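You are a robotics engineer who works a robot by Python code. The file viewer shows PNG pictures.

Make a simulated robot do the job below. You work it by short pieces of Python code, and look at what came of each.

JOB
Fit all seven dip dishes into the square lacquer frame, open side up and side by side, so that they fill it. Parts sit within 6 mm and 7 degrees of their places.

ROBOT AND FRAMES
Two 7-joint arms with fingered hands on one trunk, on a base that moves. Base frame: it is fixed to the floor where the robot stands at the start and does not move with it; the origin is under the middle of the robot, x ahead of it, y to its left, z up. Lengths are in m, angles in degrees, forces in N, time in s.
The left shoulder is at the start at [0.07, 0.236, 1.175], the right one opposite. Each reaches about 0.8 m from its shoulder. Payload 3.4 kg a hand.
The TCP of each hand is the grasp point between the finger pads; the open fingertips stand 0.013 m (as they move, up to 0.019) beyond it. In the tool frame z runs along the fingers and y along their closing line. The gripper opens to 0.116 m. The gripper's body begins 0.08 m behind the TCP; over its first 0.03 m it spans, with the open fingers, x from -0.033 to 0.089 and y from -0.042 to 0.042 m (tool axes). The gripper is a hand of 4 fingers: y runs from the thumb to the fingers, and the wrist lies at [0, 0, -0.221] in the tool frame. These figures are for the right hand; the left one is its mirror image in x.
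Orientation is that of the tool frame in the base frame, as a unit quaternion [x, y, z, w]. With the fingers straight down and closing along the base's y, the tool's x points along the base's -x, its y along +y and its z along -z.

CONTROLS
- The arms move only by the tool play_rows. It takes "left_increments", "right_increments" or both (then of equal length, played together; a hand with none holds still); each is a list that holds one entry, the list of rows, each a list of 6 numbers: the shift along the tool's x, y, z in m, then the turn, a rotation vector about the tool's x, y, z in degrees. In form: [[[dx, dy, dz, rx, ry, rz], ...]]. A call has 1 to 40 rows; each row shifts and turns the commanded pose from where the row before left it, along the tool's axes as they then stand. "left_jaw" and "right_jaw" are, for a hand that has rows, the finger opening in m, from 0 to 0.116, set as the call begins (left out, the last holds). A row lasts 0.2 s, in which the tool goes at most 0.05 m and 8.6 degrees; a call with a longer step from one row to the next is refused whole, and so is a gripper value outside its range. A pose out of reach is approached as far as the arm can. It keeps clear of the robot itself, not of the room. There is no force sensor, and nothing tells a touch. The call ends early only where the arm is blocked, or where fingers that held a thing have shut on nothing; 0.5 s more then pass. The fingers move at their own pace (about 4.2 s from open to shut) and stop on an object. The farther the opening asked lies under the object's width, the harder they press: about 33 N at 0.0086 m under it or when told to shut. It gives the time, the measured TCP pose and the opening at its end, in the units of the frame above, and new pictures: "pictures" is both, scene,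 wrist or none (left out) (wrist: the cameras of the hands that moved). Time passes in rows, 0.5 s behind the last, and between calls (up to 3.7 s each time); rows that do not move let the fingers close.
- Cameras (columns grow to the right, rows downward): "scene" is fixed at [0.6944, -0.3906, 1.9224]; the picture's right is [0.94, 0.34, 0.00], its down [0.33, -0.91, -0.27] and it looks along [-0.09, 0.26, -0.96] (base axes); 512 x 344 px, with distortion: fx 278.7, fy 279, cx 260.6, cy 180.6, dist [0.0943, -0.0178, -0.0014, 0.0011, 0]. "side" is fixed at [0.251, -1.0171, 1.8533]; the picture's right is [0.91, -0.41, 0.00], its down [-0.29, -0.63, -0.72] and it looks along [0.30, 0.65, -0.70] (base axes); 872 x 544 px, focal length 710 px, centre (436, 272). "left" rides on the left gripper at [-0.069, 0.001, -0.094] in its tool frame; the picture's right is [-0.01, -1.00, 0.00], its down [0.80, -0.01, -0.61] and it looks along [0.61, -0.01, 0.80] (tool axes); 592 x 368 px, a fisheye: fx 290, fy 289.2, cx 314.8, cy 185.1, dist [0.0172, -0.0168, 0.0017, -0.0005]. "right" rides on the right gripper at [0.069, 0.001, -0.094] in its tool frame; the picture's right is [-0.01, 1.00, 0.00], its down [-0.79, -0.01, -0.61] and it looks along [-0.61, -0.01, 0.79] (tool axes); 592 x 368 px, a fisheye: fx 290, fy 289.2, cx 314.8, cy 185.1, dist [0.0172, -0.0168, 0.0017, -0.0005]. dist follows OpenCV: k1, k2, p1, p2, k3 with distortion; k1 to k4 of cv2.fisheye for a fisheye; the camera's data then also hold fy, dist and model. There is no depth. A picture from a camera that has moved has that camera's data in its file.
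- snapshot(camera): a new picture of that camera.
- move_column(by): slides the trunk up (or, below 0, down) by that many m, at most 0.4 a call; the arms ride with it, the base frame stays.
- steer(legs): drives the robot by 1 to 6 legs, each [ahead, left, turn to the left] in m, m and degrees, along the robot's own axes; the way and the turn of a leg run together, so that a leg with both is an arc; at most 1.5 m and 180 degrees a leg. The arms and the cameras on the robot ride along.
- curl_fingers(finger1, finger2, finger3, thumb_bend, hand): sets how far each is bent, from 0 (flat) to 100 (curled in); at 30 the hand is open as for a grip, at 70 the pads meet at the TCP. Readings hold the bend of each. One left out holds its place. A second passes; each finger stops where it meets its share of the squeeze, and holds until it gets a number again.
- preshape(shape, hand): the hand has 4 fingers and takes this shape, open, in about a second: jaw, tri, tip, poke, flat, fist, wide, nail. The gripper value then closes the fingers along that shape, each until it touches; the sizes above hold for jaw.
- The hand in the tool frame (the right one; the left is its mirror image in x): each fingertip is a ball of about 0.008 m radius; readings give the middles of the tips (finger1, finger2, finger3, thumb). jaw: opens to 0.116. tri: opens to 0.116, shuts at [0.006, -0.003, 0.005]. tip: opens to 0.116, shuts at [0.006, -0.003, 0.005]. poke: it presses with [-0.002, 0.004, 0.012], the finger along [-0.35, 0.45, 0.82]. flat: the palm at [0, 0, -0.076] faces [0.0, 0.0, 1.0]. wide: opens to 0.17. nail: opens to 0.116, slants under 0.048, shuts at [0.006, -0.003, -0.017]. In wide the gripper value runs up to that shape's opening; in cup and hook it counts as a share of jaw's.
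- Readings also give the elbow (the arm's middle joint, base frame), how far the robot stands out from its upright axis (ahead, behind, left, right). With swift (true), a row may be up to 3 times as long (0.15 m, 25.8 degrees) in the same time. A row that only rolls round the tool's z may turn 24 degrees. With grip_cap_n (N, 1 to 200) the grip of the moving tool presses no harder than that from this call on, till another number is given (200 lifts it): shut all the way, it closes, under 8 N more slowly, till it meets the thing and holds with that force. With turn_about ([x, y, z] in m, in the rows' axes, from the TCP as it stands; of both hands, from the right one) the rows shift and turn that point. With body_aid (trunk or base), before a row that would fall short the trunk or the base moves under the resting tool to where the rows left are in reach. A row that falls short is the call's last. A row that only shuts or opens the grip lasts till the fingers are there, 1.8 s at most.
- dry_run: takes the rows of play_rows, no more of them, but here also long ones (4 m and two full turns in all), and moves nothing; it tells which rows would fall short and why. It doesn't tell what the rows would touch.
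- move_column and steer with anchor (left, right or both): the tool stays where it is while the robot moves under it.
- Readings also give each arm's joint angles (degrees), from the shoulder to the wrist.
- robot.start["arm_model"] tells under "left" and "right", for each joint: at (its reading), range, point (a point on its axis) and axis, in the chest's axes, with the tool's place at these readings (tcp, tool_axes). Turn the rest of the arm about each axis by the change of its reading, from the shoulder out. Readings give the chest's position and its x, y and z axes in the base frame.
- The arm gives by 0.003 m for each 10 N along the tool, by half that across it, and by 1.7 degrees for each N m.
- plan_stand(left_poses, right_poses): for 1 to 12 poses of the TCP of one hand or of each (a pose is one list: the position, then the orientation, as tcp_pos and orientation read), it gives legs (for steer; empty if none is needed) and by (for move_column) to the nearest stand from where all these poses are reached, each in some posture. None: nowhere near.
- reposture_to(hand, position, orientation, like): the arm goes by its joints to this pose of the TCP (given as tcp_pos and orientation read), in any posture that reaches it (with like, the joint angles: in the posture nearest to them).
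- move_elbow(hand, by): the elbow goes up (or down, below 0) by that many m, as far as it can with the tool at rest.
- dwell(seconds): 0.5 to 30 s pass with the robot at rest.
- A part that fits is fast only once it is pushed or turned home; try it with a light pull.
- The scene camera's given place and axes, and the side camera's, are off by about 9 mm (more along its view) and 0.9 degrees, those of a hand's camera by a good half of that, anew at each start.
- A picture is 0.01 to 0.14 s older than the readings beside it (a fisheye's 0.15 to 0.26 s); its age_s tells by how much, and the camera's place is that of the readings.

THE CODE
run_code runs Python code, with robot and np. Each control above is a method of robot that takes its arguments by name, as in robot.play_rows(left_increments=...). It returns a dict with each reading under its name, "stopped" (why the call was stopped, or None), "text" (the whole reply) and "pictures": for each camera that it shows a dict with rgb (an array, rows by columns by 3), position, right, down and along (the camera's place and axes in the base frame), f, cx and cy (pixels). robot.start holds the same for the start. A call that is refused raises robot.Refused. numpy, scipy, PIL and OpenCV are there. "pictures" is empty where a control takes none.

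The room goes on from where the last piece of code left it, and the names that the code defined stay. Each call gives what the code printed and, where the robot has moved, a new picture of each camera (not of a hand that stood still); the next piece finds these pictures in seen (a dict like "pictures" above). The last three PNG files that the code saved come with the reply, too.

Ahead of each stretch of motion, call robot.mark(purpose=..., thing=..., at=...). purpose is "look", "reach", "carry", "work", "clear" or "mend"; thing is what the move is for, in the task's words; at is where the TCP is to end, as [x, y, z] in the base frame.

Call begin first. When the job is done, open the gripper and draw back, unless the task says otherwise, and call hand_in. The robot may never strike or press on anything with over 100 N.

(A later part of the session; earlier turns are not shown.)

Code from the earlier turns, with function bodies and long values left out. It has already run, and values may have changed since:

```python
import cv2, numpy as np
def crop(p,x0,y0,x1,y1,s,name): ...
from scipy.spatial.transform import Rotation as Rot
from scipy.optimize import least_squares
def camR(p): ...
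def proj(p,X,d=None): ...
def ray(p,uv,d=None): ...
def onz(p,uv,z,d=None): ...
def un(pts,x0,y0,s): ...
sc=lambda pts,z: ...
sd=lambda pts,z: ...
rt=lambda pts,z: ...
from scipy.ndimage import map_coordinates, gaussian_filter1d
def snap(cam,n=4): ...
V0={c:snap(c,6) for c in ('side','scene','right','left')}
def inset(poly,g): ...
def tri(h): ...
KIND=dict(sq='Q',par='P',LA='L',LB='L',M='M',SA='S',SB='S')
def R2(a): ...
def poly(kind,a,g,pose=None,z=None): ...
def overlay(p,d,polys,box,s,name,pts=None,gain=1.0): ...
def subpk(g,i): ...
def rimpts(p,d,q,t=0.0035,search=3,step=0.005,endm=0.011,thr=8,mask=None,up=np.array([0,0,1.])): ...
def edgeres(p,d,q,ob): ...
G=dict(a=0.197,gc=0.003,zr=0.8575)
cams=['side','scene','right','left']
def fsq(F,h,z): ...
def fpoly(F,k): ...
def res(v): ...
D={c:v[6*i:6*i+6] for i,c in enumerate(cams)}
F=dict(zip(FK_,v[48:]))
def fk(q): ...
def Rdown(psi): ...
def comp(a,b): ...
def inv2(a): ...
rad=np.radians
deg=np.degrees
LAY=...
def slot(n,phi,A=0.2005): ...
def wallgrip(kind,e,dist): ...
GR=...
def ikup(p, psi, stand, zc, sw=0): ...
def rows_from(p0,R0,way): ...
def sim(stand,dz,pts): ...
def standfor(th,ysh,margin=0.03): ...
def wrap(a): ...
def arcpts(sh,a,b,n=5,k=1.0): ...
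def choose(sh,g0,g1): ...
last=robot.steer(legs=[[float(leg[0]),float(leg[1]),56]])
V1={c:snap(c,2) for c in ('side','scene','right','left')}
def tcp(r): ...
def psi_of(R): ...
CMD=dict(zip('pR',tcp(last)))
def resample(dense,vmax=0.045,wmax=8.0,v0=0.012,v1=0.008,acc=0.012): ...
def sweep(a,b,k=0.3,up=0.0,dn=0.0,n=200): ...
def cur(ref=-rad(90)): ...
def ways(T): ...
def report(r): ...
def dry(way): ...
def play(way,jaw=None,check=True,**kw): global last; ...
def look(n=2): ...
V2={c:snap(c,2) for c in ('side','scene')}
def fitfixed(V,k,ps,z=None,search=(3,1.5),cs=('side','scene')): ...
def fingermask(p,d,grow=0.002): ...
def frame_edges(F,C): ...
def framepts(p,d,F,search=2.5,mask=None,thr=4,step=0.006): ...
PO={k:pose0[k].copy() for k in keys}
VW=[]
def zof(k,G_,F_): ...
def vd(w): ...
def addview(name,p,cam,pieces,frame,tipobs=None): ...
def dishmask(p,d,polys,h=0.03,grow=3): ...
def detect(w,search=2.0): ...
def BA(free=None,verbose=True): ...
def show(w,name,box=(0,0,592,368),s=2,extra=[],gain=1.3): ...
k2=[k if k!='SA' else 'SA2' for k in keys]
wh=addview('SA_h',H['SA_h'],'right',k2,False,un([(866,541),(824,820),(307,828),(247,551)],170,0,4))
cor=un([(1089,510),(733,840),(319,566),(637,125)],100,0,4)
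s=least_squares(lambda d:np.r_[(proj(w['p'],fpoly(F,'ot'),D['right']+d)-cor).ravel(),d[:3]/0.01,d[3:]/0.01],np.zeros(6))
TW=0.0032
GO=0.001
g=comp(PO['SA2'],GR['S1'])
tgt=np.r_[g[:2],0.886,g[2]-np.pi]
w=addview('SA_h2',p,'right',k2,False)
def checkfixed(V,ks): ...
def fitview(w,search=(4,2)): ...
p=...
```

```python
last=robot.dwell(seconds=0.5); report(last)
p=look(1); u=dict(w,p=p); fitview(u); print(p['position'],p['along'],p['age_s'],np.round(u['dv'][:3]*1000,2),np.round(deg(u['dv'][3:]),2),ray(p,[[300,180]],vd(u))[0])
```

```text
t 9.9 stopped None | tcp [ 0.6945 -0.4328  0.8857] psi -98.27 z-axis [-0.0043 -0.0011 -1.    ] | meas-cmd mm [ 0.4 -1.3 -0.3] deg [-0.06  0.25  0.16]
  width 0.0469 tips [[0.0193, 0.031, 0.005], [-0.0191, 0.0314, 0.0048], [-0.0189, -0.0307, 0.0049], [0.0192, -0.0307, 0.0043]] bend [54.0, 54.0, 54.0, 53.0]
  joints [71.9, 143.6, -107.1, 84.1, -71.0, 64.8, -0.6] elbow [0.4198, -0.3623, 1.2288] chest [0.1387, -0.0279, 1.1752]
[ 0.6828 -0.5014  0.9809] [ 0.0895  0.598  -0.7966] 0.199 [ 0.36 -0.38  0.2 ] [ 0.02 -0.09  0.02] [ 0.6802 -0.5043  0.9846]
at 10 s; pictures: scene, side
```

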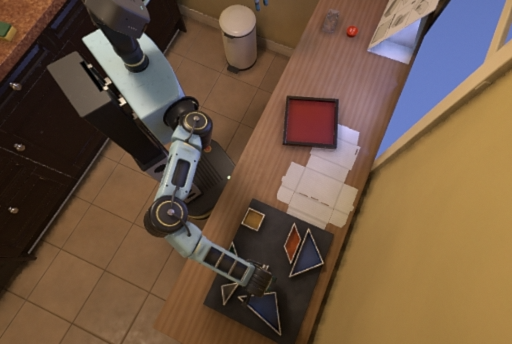

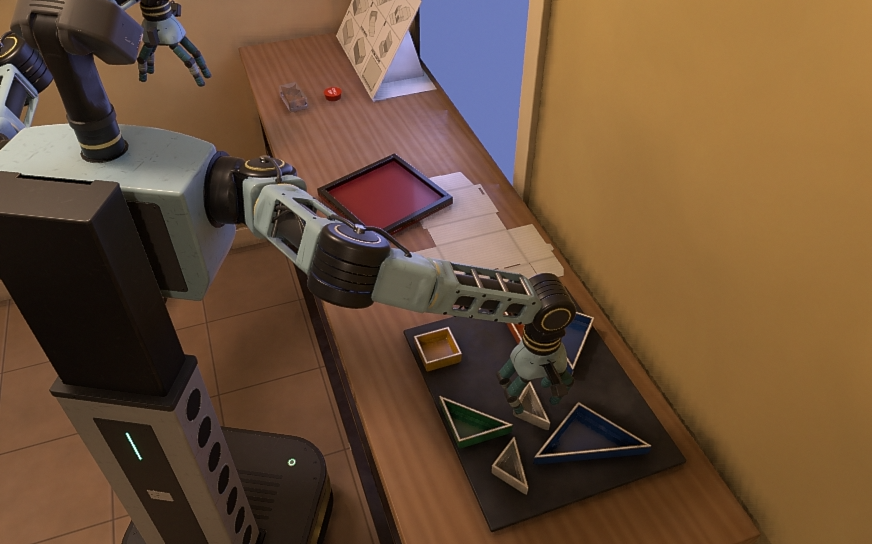

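```python
MT=np.array([0.069,0.001,-0.0943]); MR=np.array([[-0.0085,1,-0.0015],[-0.7947,-0.0078,-0.607],[-0.607,-0.004,0.7947]]).T; u_,_,vt_=np.linalg.svd(MR); MR=u_@vt_
def fuse(p):
    if 'raw' in p: return p
    t,R=p['tcp']; Rc=camR(p)@MR.T; tc=p['position']-Rc@MT; p['raw']=(t,R,tc,Rc)
    Rm=Rot.from_matrix([R,Rc]).mean().as_matrix(); tm=(t+tc)/2; p['tcp']=(tm,Rm)
    p['position']=tm+Rm@MT; p['right'],p['down'],p['along']=(Rm@MR).T; return p
def look(n=2):
    p=snap('right',n); p['tcp']=tcp(last); p['tips']=np.array(last['right_fingertips']); p['cmd']=dict(CMD); return fuse(p)
w['p']=fuse(p); w['dv']=u['dv']
for x in VW:
    if x['cam']=='right': fuse(x['p'])
wh['loose']=2.5; w['loose']=1.3; VW[5]['loose']=2
for it in range(2):
    for x in VW: detect(x,3)
    BA(verbose=it==1)
# board top: silhouette edges only
def bpoly(b): return np.c_[np.array([[-1,1],[1,1],[1,-1],[-1,-1]])*b[3:5]@R2(b[2]).T+b[:2],np.full(4,b[5])]
b=np.array([0.726,-0.39,rad(-4.4),0.172,0.212,0.831])
def steppts(p,d,q,es,search,mask=None):
    I=p['f32'][...,0]; out=[]; cen=q.mean(0)
    for e in es:
        a,bb=q[e],q[(e+1)%4]; dv=(bb-a)/np.linalg.norm(bb-a); nv=(a+bb)/2-cen; nv/=np.linalg.norm(nv)
        for s in np.linspace(0.03,0.97,50):
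            c=a+s*(bb-a); u=proj(p,[c,c+dv*0.001,c+nv*0.001],d); tt=u[1]-u[0]; tt/=np.linalg.norm(tt); n=np.array([-tt[1],tt[0]]); n*=np.sign(n@(u[2]-u[0]))
            if not(5<u[0][0]<I.shape[1]-6 and 5<u[0][1]<I.shape[0]-6) or (mask is not None and mask[int(u[0][1]),int(u[0][0])]): continue
            o=np.arange(-search,search+.01,.25); uv=u[0]+o[:,None]*n; g=gaussian_filter1d(map_coordinates(I,[uv[:,1],uv[:,0]],order=1),2,order=1)*4; j=int(np.argmax(g))
            if g[j]>10: out.append((e,s,u[0]+n*(o[0]+.25*subpk(g,j)),n,0))
    return out
use={'side1':[0,1],'scene2':[1,3],'r0':[0,1],'SA_h':[0,1,3],'SA_h2':[0,1,3]}
for sr in (8,3):
    ob={x['name']:steppts(x['p'],vd(x),bpoly(b),use[x['name']],sr,fingermask(x['p'],vd(x)) if x['cam']=='right' else None) for x in VW if x['name'] in use}
    s=least_squares(lambda b:np.concatenate([edgeres(x['p'],vd(x),bpoly(b),ob[x['name']]) for x in VW if x['name'] in use]+[[(b[4]-0.212)*100]])/0.3,b,loss='cauchy',x_scale=0.001); b=s.x
print(b,np.median(np.abs(s.fun))*.3,len(s.fun),'dish height',G['zr']-b[5])
def truetcp(w):
    p=w['p']; Rc=camR(p); d=vd(w); C=p['position']+Rc@d[:3]; Rt=Rc@Rot.from_rotvec(d[3:]).as_matrix()
    m=D['right']; Rm=MR@Rot.from_rotvec(m[3:]).as_matrix(); tm=MT+MR@m[:3]; R=Rt@Rm.T; return C-R@tm,R
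for x in VW[-2:]:
    t,R=truetcp(x); print(x['name'],(t-x['p']['cmd']['p'])*1000,deg(Rot.from_matrix(R@x['p']['cmd']['R'].T).as_rotvec()))
print(comp(PO['SA2'],GR['S1']),truetcp(w)[0])
crop(np.clip(w['p']['f32']*2.2,0,255).astype(np.uint8),60,0,560,230,3,'a.png')
```

```text
{'a': 0.1986, 'gc': 0.0027, 'zr': 0.8603, 'zp': 0.8603, 'x': 0.6875, 'y': 0.2353, 'yaw': 0.2566, 'hi': 0.1011, 'ho': 0.1134, 'zt': 0.8421, 'zf': 0.8312, 'zb': 0.8223} yaw 14.70 sd mm [ 0.68  0.08  0.99 10.    1.26  1.61  2.81  0.29  0.35  1.31  1.36  1.31]
mount [ 2.25  0.65 -3.55] [ 0.54 -0.15  0.11] sd [0.4  0.36 0.93]
  l0 [-0.01  0.85 -2.05] [-0.11  0.18 -0.15] rim 25 0.04 frame 69 0.31
  r0 [0.13 1.25 1.47] [-0.16 -0.12 -0.11] rim 263 0.06 frame 88 0.11
  r1 [ 0.01 -0.45  0.42] [ 0.15  0.03 -0.05] rim 0  frame 252 0.1
  SA_h [-0.53 -1.35  0.7 ] [0.04 0.02 0.02] rim 86 0.08 frame 0 
  SA_h2 [ 0.17  0.34 -0.32] [ 0.02 -0.04  0.03] rim 150 0.06 frame 0 
[ 0.7257 -0.3905 -0.0752  0.1736  0.2114  0.8314] 0.15389357180162566 395 dish height 0.028964219586589568
SA_h [-0.0561 -2.149  -0.9776] [-0.1573  0.0794  0.0151]
SA_h2 [-0.149  -1.6224  0.4813] [-0.128   0.2198  0.0574]
[ 0.6944 -0.4316  1.4241] [ 0.6939 -0.4331  0.8865]
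at 10 s; pictures: a.png
```

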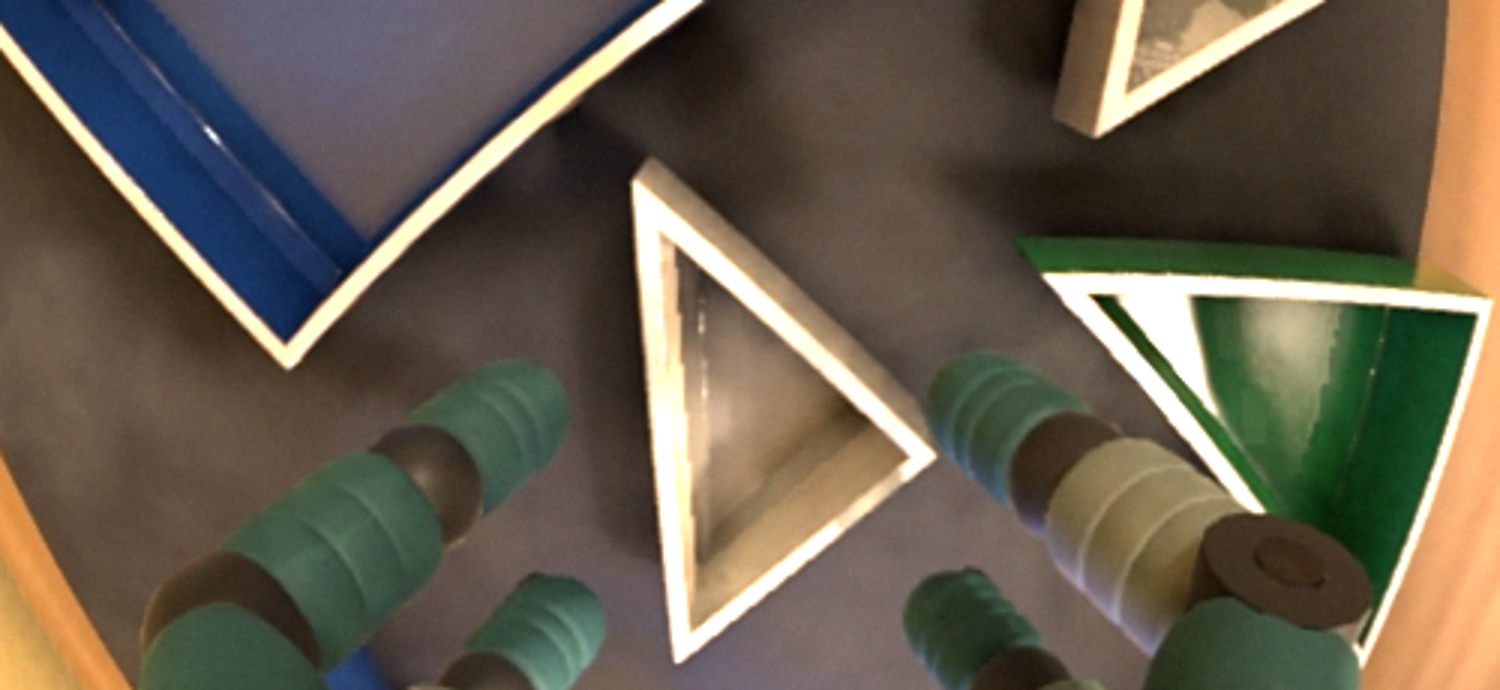

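```python
BIAS=dict(p=np.zeros(3),R=np.eye(3))
def setbias(w):
    t,R=truetcp(w); BIAS['p']=t-w['p']['cmd']['p']; BIAS['R']=R@w['p']['cmd']['R'].T
    print('bias mm',np.round(BIAS['p']*1000,2),'deg',np.round(deg(Rot.from_matrix(BIAS['R']).as_rotvec()),2))
def line(p1,R1,fr,p0=None,R0=None,lat=None):
    """fractions fr of the way; lat: fractions for the sideways and turning part"""
    p0=CMD['p'] if p0 is None else p0; R0=CMD['R'] if R0 is None else R0; rv=Rot.from_matrix(R1@R0.T).as_rotvec(); lat=fr if lat is None else lat
    return [(p0+(p1-p0)*[l,l,f],Rot.from_rotvec(rv*l).as_matrix()@R0) for f,l in zip(fr,lat)]
def unb(p,R): return np.array(p)-BIAS['p'],BIAS['R'].T@R
def hold(n=1): return [(CMD['p'],CMD['R'])]*n
setbias(w); g=comp(PO['SA2'],GR['S1'])
play(line(*unb([g[0],g[1],G['zr']-0.002],Rdown(g[2]-np.pi)),[0.3,0.65,0.9,1],lat=[0.7,1,1,1]))
play(hold(1),jaw=0.0,grip_cap_n=14,check=False)
p=look(); w=addview('SA_g',p,'right',[k for k in k2 if k!='SA2'],False); fitview(w); setbias(w)
show(w,'a.png',extra=[(poly('S',G['a'],G['gc'],PO['SA2'],G['zr']),(255,255,0))])
```

```text
bias mm [-0.15 -1.62  0.48] deg [-0.13  0.22  0.06]
4 rows
t 11.1 stopped None | tcp [ 0.6942 -0.4324  0.8587] psi -98.44 z-axis [ 0.0015  0.0013 -1.    ] | meas-cmd mm [-0.3 -2.4  0.8] deg [-0.05  0.13  0.02]
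  width 0.0469 tips [[0.0193, 0.031, 0.005], [-0.0191, 0.0314, 0.0048], [-0.0189, -0.0307, 0.0049], [0.0192, -0.0307, 0.0043]] bend [54.0, 54.0, 54.0, 53.0]
  joints [71.5, 140.9, -112.2, 82.9, -68.7, 59.1, -1.4] elbow [0.4324, -0.3625, 1.2265] chest [0.1393, -0.0278, 1.1756]
   ["right joints allow a turn about the tool's z of: [240.0, -170.0]"]
1 rows
t 12.7 stopped None | tcp [ 0.6942 -0.4322  0.8586] psi -98.44 z-axis [ 0.003   0.0026 -1.    ] | meas-cmd mm [-0.3 -2.2  0.7] deg [0.02 0.05 0.02]
  width 0.0289 tips [[0.0191, 0.0198, 0.0049], [-0.019, 0.0211, 0.0035], [-0.0197, -0.0215, 0.0038], [0.0186, -0.0206, 0.0041]] bend [62.0, 61.0, 61.0, 60.0]
  joints [71.5, 140.9, -112.2, 83.0, -68.7, 59.1, -1.3] elbow [0.4324, -0.3625, 1.2265] chest [0.1393, -0.0278, 1.1756]
   ["right joints allow a turn about the tool's z of: [240.0, -170.0]"]
bias mm [ 0.07 -1.73  1.14] deg [-0.16  0.02  0.08]
at 13 s; pictures: scene, right, side, a.png
```

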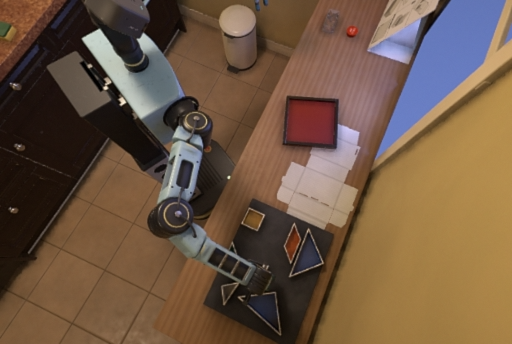

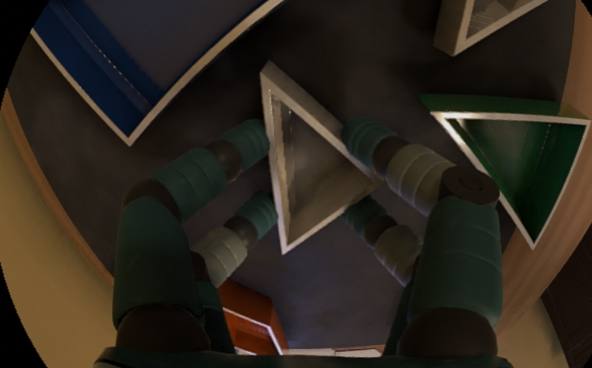

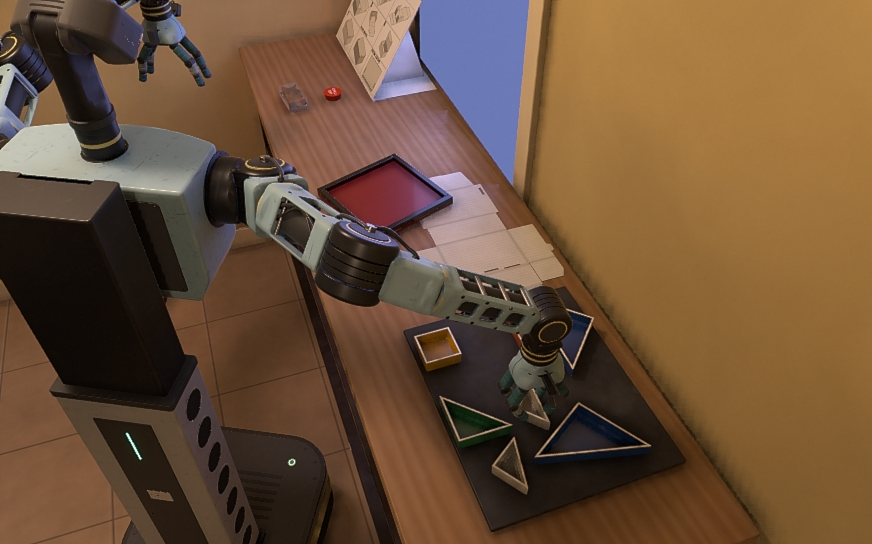

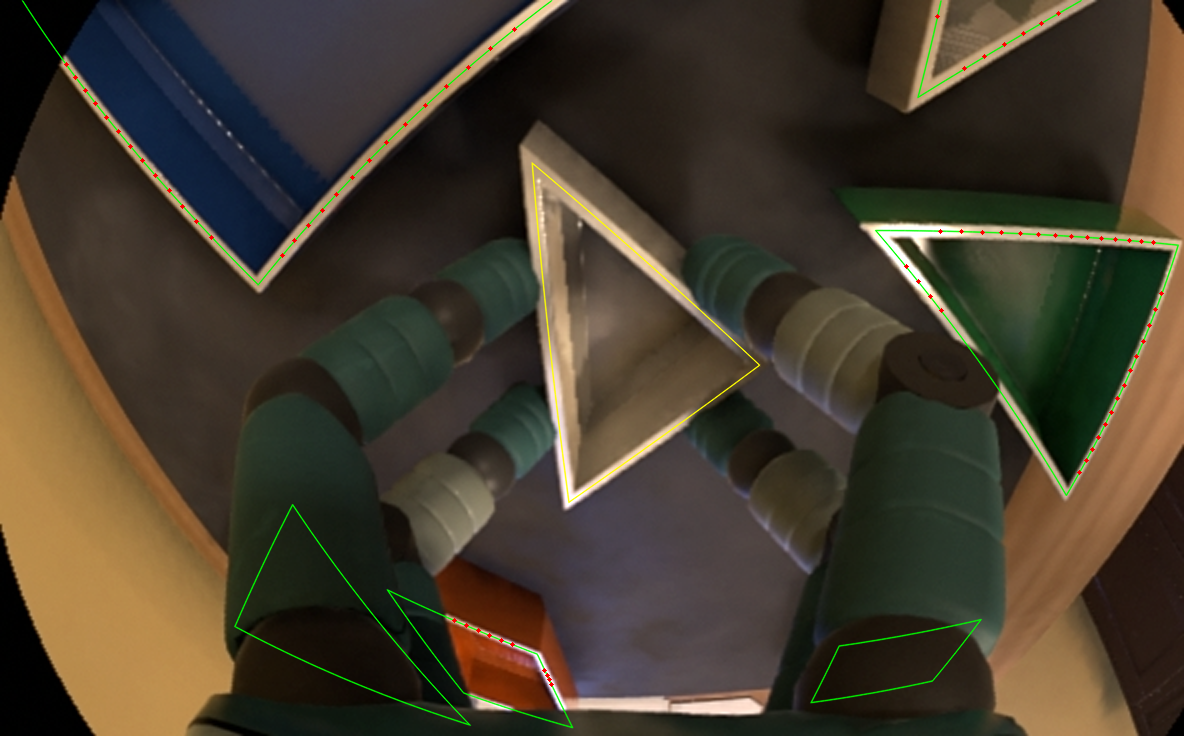

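```python
from scipy.optimize import linprog
def sep(A,B):
    best=None
    for Pq,Q_,sg in ((A,B,1),(B,A,-1)):
        for i in range(len(Pq)):
            e=Pq[(i+1)%len(Pq)]-Pq[i]; n=np.array([e[1],-e[0]])/np.linalg.norm(e); d=(Q_@n).min()-Pq[i]@n
            if best is None or d>best[0]: best=(d,n*sg)
    return best
def layout():
    ns=list(LAY); A_=2*F['hi']-0.002
    ps={n:np.array([(LAY[n][1]-2)*A_/4,(LAY[n][2]-2)*A_/4,rad(LAY[n][3])]) for n in ns}
    pl={n:poly(LAY[n][0],G['a'],GO,ps[n]) for n in ns}; Au=[];bu=[];lab=[]
    for i,n in enumerate(ns):
        for nv in ([1,0],[-1,0],[0,1],[0,-1]):
            d=F['hi']-(pl[n]@nv).max()
            if d<0.01: r=np.zeros(14); r[2*i:2*i+2]=-np.array(nv); Au.append(r); bu.append(d); lab.append((n,nv))
        for j,m in enumerate(ns[:i]):
            d,nv=sep(pl[n],pl[m])
            if d<0.01: r=np.zeros(14); r[2*i:2*i+2]=-nv; r[2*j:2*j+2]=nv; Au.append(r); bu.append(d); lab.append((n,m))
    Au=np.array(Au); bu=np.array(bu)*1000
    from scipy.optimize import minimize
    x=minimize(lambda x:np.log(np.exp(-4*(bu+Au@x)).sum()),np.zeros(14)).x
    print([(l,round(float(d),1)) for l,d in zip(lab,bu+Au@x) if d<4])
    return {n:ps[n]+np.r_[x[2*i:2*i+2]/1000,0] for i,n in enumerate(ns)}
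GO=G['gc']-TW/2; LP=layout()
def fpose(): return np.array([F['x'],F['y'],F['yaw']-np.pi/2])
def slot(n,off=(0,0,0)): return comp(fpose(),LP[n]+off)
def resample(dense,vmax=0.045,wmax=8.0,v0=0.010,v1=0.002,acc=0.010):
    dense=np.array(dense); ds=np.maximum(np.linalg.norm(np.diff(dense[:,:3],axis=0),axis=1),np.abs(deg(np.diff(dense[:,3])))*vmax/wmax)
    s=np.r_[0,np.cumsum(ds+1e-9)]; L=s[-1]; n=1
    while True:
        i=np.arange(n); j=n-1-i; v=np.minimum(vmax,np.minimum(v0+acc*i,np.where(j==0,0.0002,np.where(j==1,0.003,acc*(j-1)))))
        if v.sum()>=L: break
        n+=1
    ss=np.cumsum(v)*L/v.sum()
    return np.stack([np.interp(ss,s,dense[:,k]) for k in range(4)],1)
def travel(b,v0=0.02,v1=0.0,up=0.05,dn=0.05,k=0.35,ref=-rad(90)):
    a=cur(ref); b=np.array(b,float); a1=a+[0,0,v0,0]; b1=b+[0,0,v1,0]
    return resample(np.vstack([a,sweep(a1,b1,k,up,dn),b]))
g=comp(slot('S1'),GR['S1']); print(g[:2],deg(g[2]))
tgt=np.r_[g[:2],0.8585+0.019,g[2]-np.pi]; tgt[:3]-=BIAS['p']
T=travel(tgt,v0=0.018,v1=0.0,up=0.05,dn=0.04); print(np.c_[T[:,:3],deg(T[:,3])].round(3))
robot.mark(purpose='carry',thing='small triangular dip dish',at=[float(g[0]),float(g[1]),0.858])
play(ways(T))
p=look(); w=addview('S1_h',p,'right',[],True); show(w,'a.png')
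```

```text
[(('L1', [-1, 0]), 2.3), (('L2', [-1, 0]), 4.0), (('L2', [0, 1]), 2.3), (('L2', 'L1'), 2.4), (('S1', [1, 0]), 2.5), (('S1', [0, 1]), 3.7), (('S1', 'L2'), 2.6), (('S2', 'L1'), 2.7), (('S2', 'L2'), 2.8), (('Q', [1, 0]), 3.1), (('Q', 'L1'), 2.7), (('Q', 'L2'), 2.8), (('Q', 'S1'), 2.6), (('Q', 'S2'), 2.6), (('P', [-1, 0]), 3.9), (('P', [0, -1]), 2.5), (('P', 'L1'), 2.7), (('P', 'S2'), 2.5), (('M', [1, 0]), 2.5), (('M', [0, -1]), 2.5), (('M', 'Q'), 2.6), (('M', 'P'), 2.7)]
[0.7572 0.1678] 14.701596187704432
[[   0.695   -0.43     0.868  -98.461]
 [   0.697   -0.424    0.885  -99.216]
 [   0.706   -0.398    0.894 -102.357]
 [   0.718   -0.361    0.9   -106.693]
 [   0.73    -0.319    0.905 -111.554]
 [   0.741   -0.276    0.907 -116.378]
 [   0.75    -0.233    0.909 -121.169]
 [   0.757   -0.189    0.91  -125.935]
 [   0.763   -0.146    0.91  -130.686]
 [   0.767   -0.102    0.909 -135.433]
 [   0.77    -0.058    0.908 -140.187]
 [   0.771   -0.014    0.907 -144.956]
 [   0.77     0.031    0.904 -149.751]
 [   0.768    0.074    0.9   -154.58 ]
 [   0.764    0.113    0.896 -158.902]
 [   0.761    0.142    0.89  -162.147]
 [   0.758    0.16     0.885 -164.263]
 [   0.757    0.168    0.879 -165.178]
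 [   0.757    0.169    0.877 -165.297]
 [   0.757    0.169    0.876 -165.298]]
20 rows
t 16.9 stopped None | tcp [0.7554 0.1676 0.8766] psi -165.18 z-axis [ 0.0003 -0.002  -1.    ] | meas-cmd mm [-1.7 -1.9  0.2] deg [-0.11 -0.01  0.12]
  width 0.0284 tips [[0.0191, 0.0198, 0.0049], [-0.019, 0.0211, 0.0035], [-0.0197, -0.0215, 0.0038], [0.0186, -0.0206, 0.0041]] bend [62.0, 61.0, 61.0, 60.0]
  joints [53.3, 62.5, -53.6, 84.1, -106.4, 91.0, 148.4] elbow [0.6361, -0.1155, 1.1036] chest [0.1397, -0.0244, 1.1774]
   ["right joints allow a turn about the tool's z of: [20.0, -320.0]"]
at 17 s; pictures: scene, right, side, a.png
```

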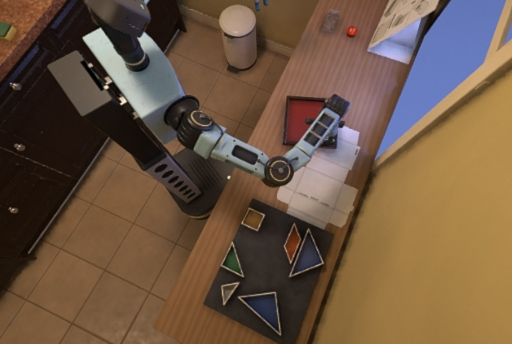

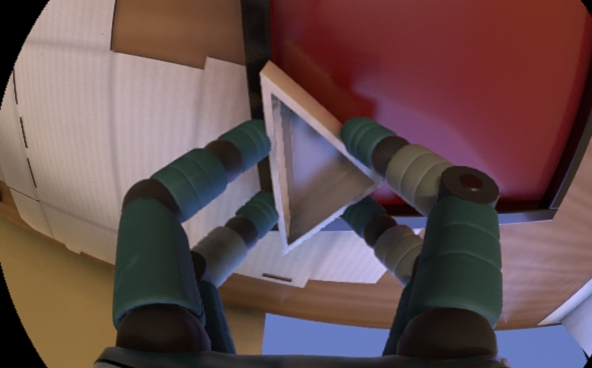

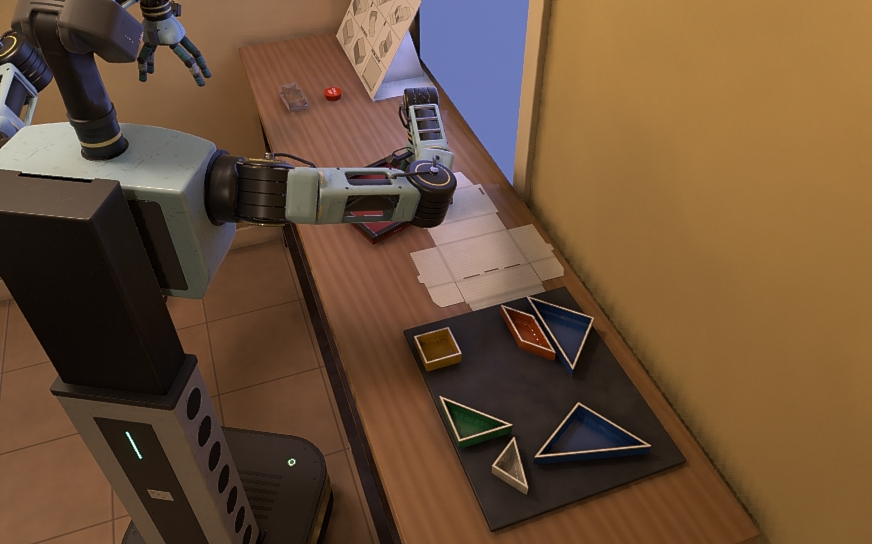

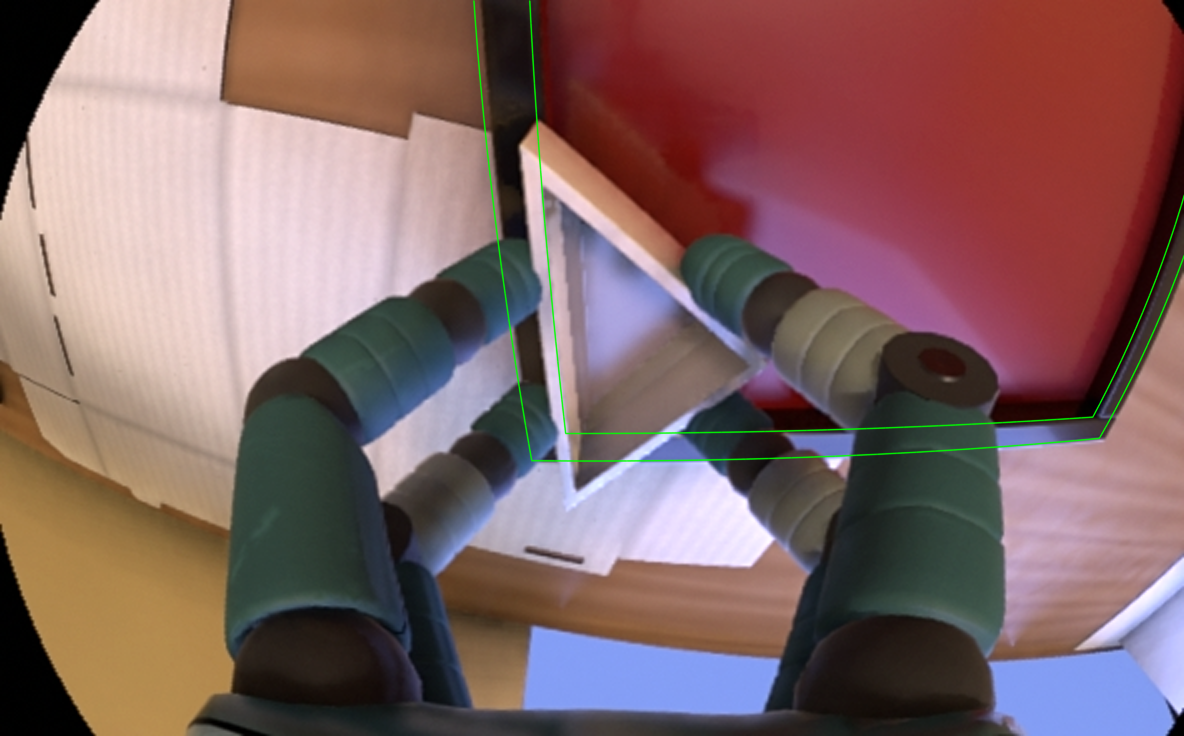

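```python
def T4(p,R): T=np.eye(4); T[:3,:3]=R; T[:3,3]=p; return T
def Tplan(ps,z): return T4([ps[0],ps[1],z],Rot.from_rotvec([0,0,ps[2]]).as_matrix())
def app(T,q): return q@T[:3,:3].T+T[:3,3]
def dT(x): return T4(x[:3],Rot.from_rotvec(x[3:]).as_matrix())
def fitheld(w,kind,Tw,sg=(3,3,1,2,2,2),search=(6,3,2),thr=3):
    """Tw: guess of the dish's rim frame in the world; sg in mm and deg. Returns its world pose"""
    p=w['p']; d=vd(w); m=fingermask(p,d,grow=0.0) if kind!='S' else None; q=poly(kind,G['a'],G['gc'],z=0); sg=np.r_[np.array(sg[:3])/1000,rad(sg[3:])]; x=np.zeros(6)
    for sr in search:
        ob=rimpts(p,d,app(Tw@dT(x),q),t=TW,search=sr,step=0.0025,endm=0.008,thr=thr,mask=m)
        s=least_squares(lambda x:np.r_[edgeres(p,d,app(Tw@dT(x),q),ob)/0.5,x/sg],x,loss='soft_l1' if sr>2 else 'cauchy',x_scale=0.001); x=s.x
    print('held fit: shift mm',np.round(x[:3]*1000,2),'deg',np.round(deg(x[3:]),2),'n',np.bincount([o[0] for o in ob]),'res %.2f'%(np.median(np.abs(s.fun))*0.5),'rim w %.2f'%(np.median([o[4] for o in ob])*1000))
    Tw=Tw@dT(x); w['held']=app(Tw,poly(kind,G['a'],GO,z=0)); w['heldob']=ob; w['Tw']=Tw
    return Tw
def showheld(w,kind,name,extra=[],box=(0,0,592,368),s=2,gain=1.2):
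    ps=[poly(KIND[k],G['a'],G['gc'],PO[k],zof(k,G,F)) for k in w['pieces']]+([fpoly(F,k) for k in('ot','it')] if w['frame'] else [])+[(w['held'],(255,255,0))]+extra
    overlay(w['p'],vd(w),ps,box,s,name,[o[2] for ob in list(w['ob'].values())+list(w['fo'].values())+[w['heldob']] for o in ob],gain)
def Ttool(w): return T4(*truetcp(w))
wg=VW[-2]
for it in range(2):
    Tg=fitheld(wg,'S',Tplan(PO['SA2'],G['zr']),sg=(3,3,.3,.3,.3,2)); Th=np.linalg.inv(Ttool(wg))@Tg
    Tw=fitheld(w,'S',Ttool(w)@Th,sg=(1,1,.3,.5,.5,1),search=(3,2))
    fitview(w,(6,3)); detect(w,2); detect(wg,2); BA(verbose=it==1)
Tg=fitheld(wg,'S',Tplan(PO['SA2'],G['zr']),sg=(3,3,.3,.3,.3,2)); Th=np.linalg.inv(Ttool(wg))@Tg
Tw=fitheld(w,'S',Ttool(w)@Th,sg=(1,1,.3,.5,.5,1),search=(3,2)); setbias(w)
def inlay(Tw,n):
    ps=comp(inv2(fpose()),np.r_[Tw[:2,3],psi_of(Tw)]); e=ps-LP[n]
    print(n,'off place (layout axes) mm',np.round(e[:2]*1000,2),'deg %.2f'%deg(wrap(e[2])),'rim above seat mm %.1f'%((Tw[2,3]-G['zp'])*1000),'tilt',np.round(deg(Tw[:2,2]),2))
inlay(Tw,'S1'); inlay(Ttool(w)@Th,'S1'); print(Th)
showheld(w,'S','a.png',box=(200,0,592,280),s=3)
```

```text
held fit: shift mm [ 0.08 -0.14 -0.06] deg [0.07 0.   0.23] n [26 15 19] res 0.10 rim w 2.87
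held fit: shift mm [-0.12  0.1   0.15] deg [ 0.51 -0.26  0.23] n [21 17 19] res 0.19 rim w 2.94
held fit: shift mm [ 0.07 -0.13 -0.04] deg [ 0.07 -0.01  0.22] n [26 15 19] res 0.10 rim w 2.88
held fit: shift mm [-0.14  0.11  0.15] deg [ 0.63 -0.27  0.27] n [22 17 19] res 0.19 rim w 2.95
{'a': 0.199, 'gc': 0.0027, 'zr': 0.8597, 'zp': 0.8597, 'x': 0.6871, 'y': 0.2365, 'yaw': 0.2577, 'hi': 0.1012, 'ho': 0.1135, 'zt': 0.8421, 'zf': 0.8307, 'zb': 0.822} yaw 14.77 sd mm [0.6  0.08 0.82 9.98 0.77 0.65 2.21 0.21 0.27 0.88 0.9  0.95]
mount [ 2.2   0.79 -3.16] [ 0.6  -0.14  0.05] sd [0.35 0.33 0.87]
  r1 [ 0.4  -0.19  0.17] [ 0.06  0.12 -0.03] rim 0  frame 252 0.12
  SA_h [-0.44 -1.33  0.91] [-0.    0.02  0.06] rim 86 0.08 frame 0 
  SA_h2 [ 0.31  0.18 -0.19] [-0.03 -0.04  0.08] rim 150 0.07 frame 0 
  SA_g [-0.11  0.22 -0.15] [ 0.04  0.02 -0.04] rim 76 0.06 frame 0 
  S1_h [-0.16 -0.11  0.19] [ 0.02 -0.04 -0.02] rim 0  frame 58 0.17
held fit: shift mm [ 0.07 -0.13 -0.04] deg [ 0.07 -0.01  0.22] n [26 15 19] res 0.10 rim w 2.88
held fit: shift mm [-0.14  0.11  0.15] deg [ 0.64 -0.27  0.27] n [22 17 19] res 0.19 rim w 2.95
bias mm [-1.8  -2.12  0.28] deg [-0.19 -0.01  0.07]
S1 off place (layout axes) mm [ 1.1  -1.61] deg 0.53 rim above seat mm 17.9 tilt [ 0.03 -0.71]
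S1 off place (layout axes) mm [ 1.21 -1.47] deg 0.27 rim above seat mm 17.8 tilt [ 0.12 -0.02]
[[-1.      0.0045 -0.0013 -0.0005]
 [ 0.0045  1.     -0.0042  0.004 ]
 [ 0.0012 -0.0042 -1.     -0.0008]
 [ 0.      0.      0.      1.    ]]
at 17 s; pictures: a.png
```

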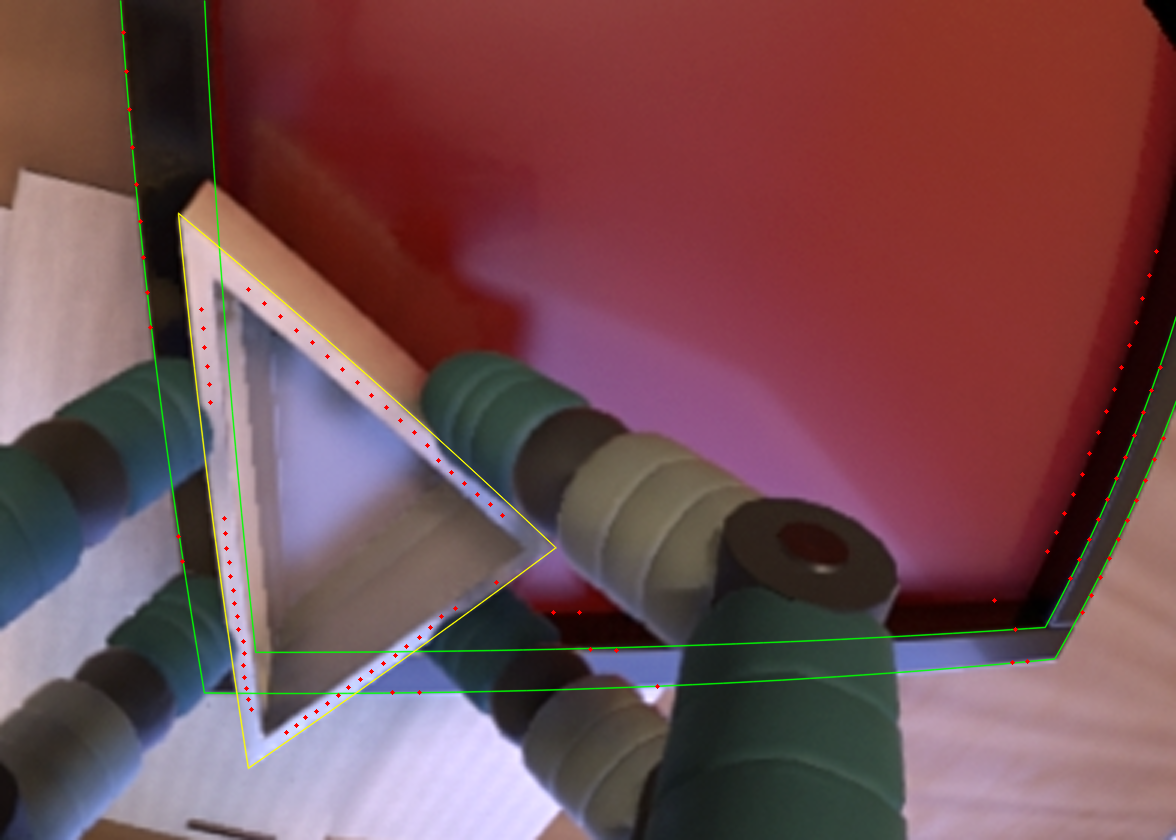

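```python
TW=0.003; GO=G['gc']-TW/2; LP=layout()
def tooltarget(n,Th,dz=0.0,off=(0,0,0)):
    T=Tplan(slot(n,off),G['zp']+dz)@np.linalg.inv(Th); return unb(T[:3,3],T[:3,:3])
play(line(*tooltarget('S1',Th,-0.0005),[0.2,0.55,0.85,0.99,1],lat=[0.8,1,1,1,1]))
p=look(); w=addview('S1_d',p,'right',[],True)
Tw=fitheld(w,'S',Ttool(w)@Th,sg=(1,1,.5,.5,.5,1),search=(3,2)); fitview(w,(4,2)); detect(w,2); BA(verbose=False)
Tw=fitheld(w,'S',Ttool(w)@Th,sg=(1,1,.5,.5,.5,1),search=(3,2)); setbias(w); inlay(Tw,'S1')
showheld(w,'S','a.png',box=(200,0,592,280),s=3)
```

```text
[(('L1', [-1, 0]), 2.5), (('L2', [0, 1]), 2.5), (('L2', 'L1'), 2.6), (('S1', [1, 0]), 2.6), (('S1', 'L2'), 2.7), (('S2', 'L1'), 2.9), (('S2', 'L2'), 2.9), (('Q', [1, 0]), 3.3), (('Q', 'L1'), 2.9), (('Q', 'L2'), 2.9), (('Q', 'S1'), 2.7), (('Q', 'S2'), 2.7), (('P', [0, -1]), 2.6), (('P', 'L1'), 2.8), (('P', 'S2'), 2.6), (('M', [1, 0]), 2.7), (('M', [0, -1]), 2.7), (('M', 'Q'), 2.7), (('M', 'P'), 2.8)]
5 rows
t 18.1 stopped None | tcp [0.7572 0.1692 0.8578] psi -165.18 z-axis [ 0.0022 -0.0017 -1.    ] | meas-cmd mm [-1.  -1.8 -0.3] deg [-0.07 -0.    0.38]
  width 0.0284 tips [[0.0191, 0.0198, 0.0049], [-0.019, 0.0211, 0.0035], [-0.0197, -0.0215, 0.0038], [0.0186, -0.0206, 0.0041]] bend [62.0, 61.0, 61.0, 60.0]
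  joints [52.1, 61.3, -54.3, 82.1, -107.4, 88.8, 147.6] elbow [0.6354, -0.1133, 1.0948] chest [0.1395, -0.0244, 1.1774]
   ["right joints allow a turn about the tool's z of: [20.0, -320.0]"]
held fit: shift mm [-0.19  0.11  0.28] deg [ 0.89 -0.17  0.26] n [23 17 19] res 0.15 rim w 3.03
held fit: shift mm [-0.26  0.11  0.36] deg [ 0.91 -0.19  0.23] n [23 17 19] res 0.15 rim w 3.03
bias mm [-0.94 -1.28  0.67] deg [-0.04  0.02  0.32]
S1 off place (layout axes) mm [-1.19  0.68] deg 0.49 rim above seat mm 0.1 tilt [ 0.08 -1.08]
at 18 s; pictures: scene, right, side, a.png
```

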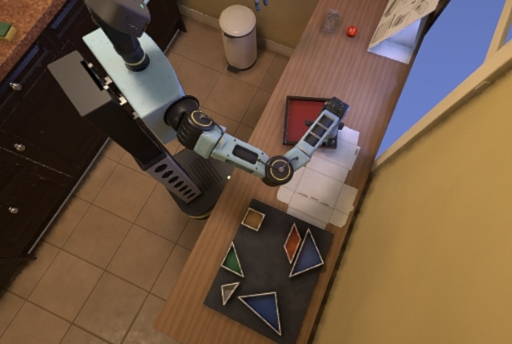

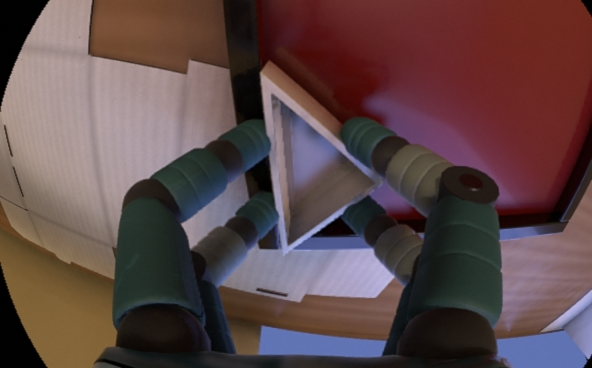

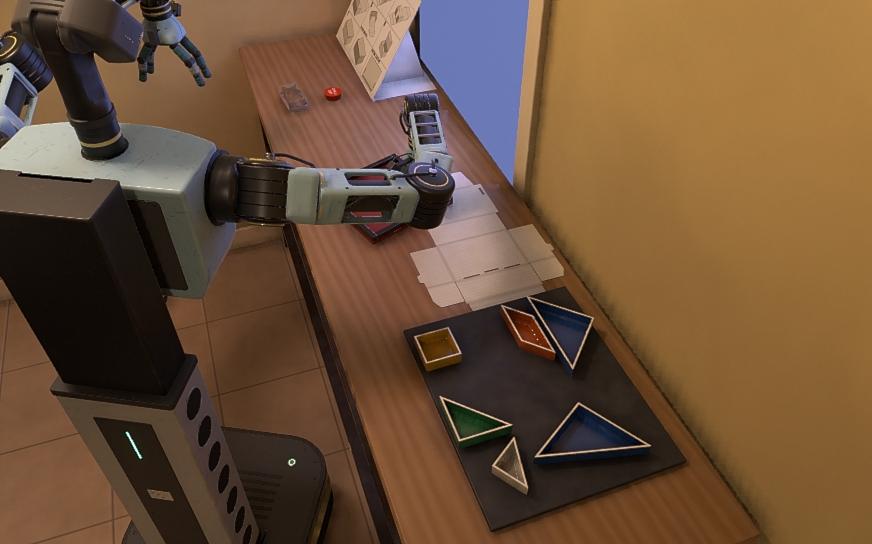

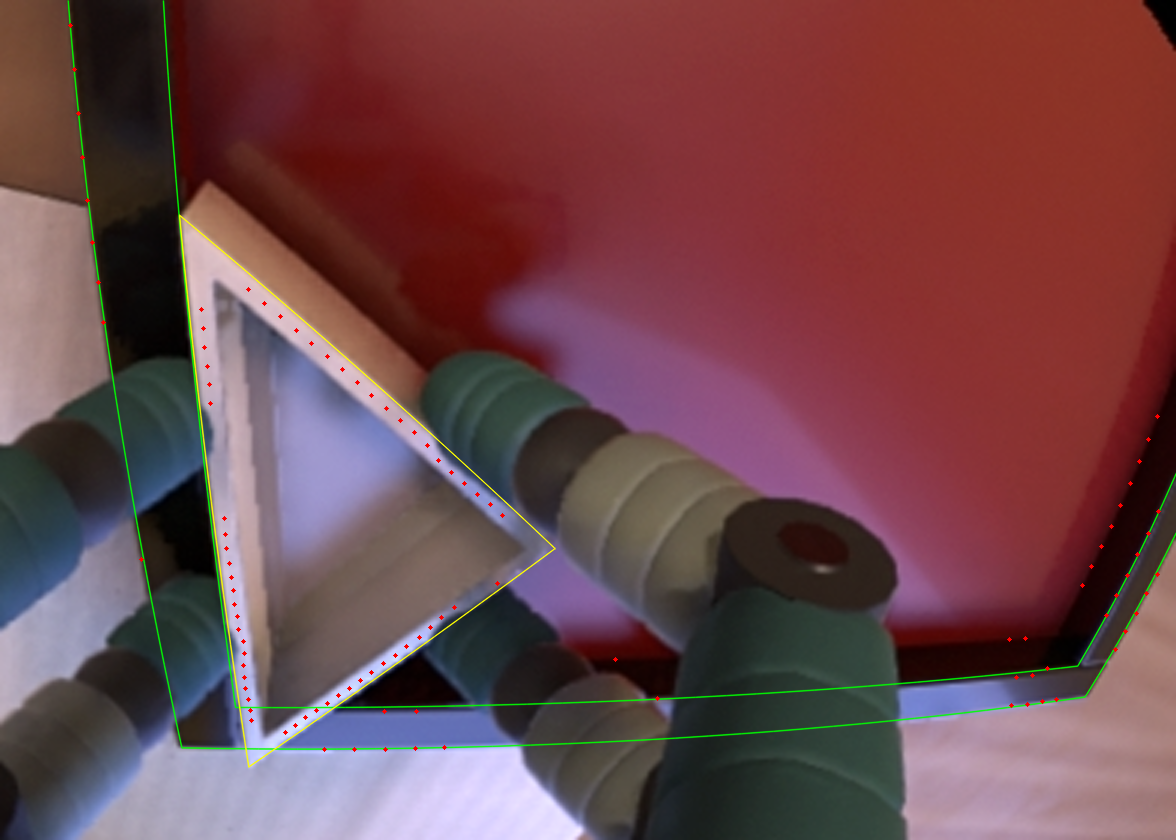

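```python
play(line(*tooltarget('S1',Th,-0.0008,off=(0.0004,-0.0001,0)),[0.3,1],lat=[0.9,1]))
robot.mark(purpose='clear',thing='small triangular dip dish',at=[float(CMD['p'][0]),float(CMD['p'][1]),0.885])
play(hold(1),jaw=0.044,check=False)
def placed(name,kind,n,vname,others):
    KIND[name]=kind; PO[name]=slot(n)
    p=look(); w=addview(vname,p,'right',list(others),True)
    for it in range(2):
        Tw=fitheld(w,kind,Tplan(PO[name],G['zp']),sg=(3,3,1,.2,.2,2)); fitview(w,(4,2))
    PO[name]=np.r_[Tw[:2,3],psi_of(Tw)]; w['held']=None; w['pieces']=list(others)+[name]; detect(w,2); BA(); setbias(w)
    inlay(Tplan(PO[name],G['zp']),n); return w
w=placed('S1_f','S','S1','S1_r',[]); show(w,'a.png')
```

```text
2 rows
t 18.7 stopped None | tcp [0.7567 0.1693 0.8601] psi -165.75 z-axis [ 0.004   0.0005 -1.    ] | meas-cmd mm [-0.9  0.   2.6] deg [ 0.21 -0.08  0.07]
  width 0.0284 tips [[0.0191, 0.0198, 0.0049], [-0.019, 0.0211, 0.0035], [-0.0197, -0.0215, 0.0038], [0.0186, -0.0206, 0.0041]] bend [62.0, 61.0, 61.0, 60.0]
  joints [51.8, 61.7, -54.3, 82.6, -107.3, 88.6, 148.2] elbow [0.6365, -0.114, 1.0969] chest [0.1393, -0.0242, 1.1774]
   ["right joints allow a turn about the tool's z of: [20.0, -320.0]"]
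1 rows
t 20.1 stopped None | tcp [0.7571 0.169  0.8577] psi -165.75 z-axis [ 0.0022 -0.0017 -1.    ] | meas-cmd mm [-0.5 -0.3  0.2] deg [0.08 0.02 0.07]
  width 0.0442 tips [[0.0192, 0.0301, 0.0035], [-0.0184, 0.0298, 0.0051], [-0.019, -0.031, 0.0038], [0.0188, -0.0302, 0.0054]] bend [55.0, 55.0, 54.0, 55.0]
  joints [51.8, 61.7, -54.3, 82.5, -107.2, 88.6, 148.2] elbow [0.6391, -0.1149, 1.0931] chest [0.1396, -0.0244, 1.1774]
   ["right joints allow a turn about the tool's z of: [20.0, -320.0]"]
held fit: shift mm [-0.5   0.49  1.34] deg [ 0.03 -0.03  0.2 ] n [29 19 19] res 0.07 rim w 3.05
held fit: shift mm [-0.11  0.59 -0.8 ] deg [0.04 0.02 0.43] n [29 19 19] res 0.08 rim w 3.05
{'a': 0.199, 'gc': 0.0027, 'zr': 0.8598, 'zp': 0.8599, 'x': 0.6875, 'y': 0.236, 'yaw': 0.2567, 'hi': 0.1012, 'ho': 0.1133, 'zt': 0.843, 'zf': 0.8315, 'zb': 0.8227} yaw 14.71 sd mm [0.59 0.08 0.81 0.83 0.65 0.5  1.96 0.2  0.25 0.82 0.83 0.91]
mount [ 2.23  0.81 -3.17] [ 0.61 -0.17  0.08] sd [0.35 0.33 0.87]
  SA_h2 [ 0.31  0.23 -0.23] [-0.05 -0.05  0.09] rim 150 0.07 frame 0 
  SA_g [-0.11  0.29 -0.19] [ 0.03  0.01 -0.03] rim 76 0.06 frame 0 
  S1_h [-0.57  0.33 -0.2 ] [-0.02 -0.04 -0.01] rim 0  frame 58 0.22
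  S1_d [ 0.27  0.13 -0.16] [-0.01  0.06  0.04] rim 0  frame 47 0.25
  S1_r [ 0.13 -0.72  0.66] [ 0.08 -0.04 -0.06] rim 25 0.05 frame 52 0.27
bias mm [-1.13 -0.9  -0.58] deg [-0.04  0.14  0.11]
S1 off place (layout axes) mm [-0.62 -0.77] deg 0.25 rim above seat mm 0.0 tilt [0. 0.]
at 20 s; pictures: scene, right, side, a.png
```

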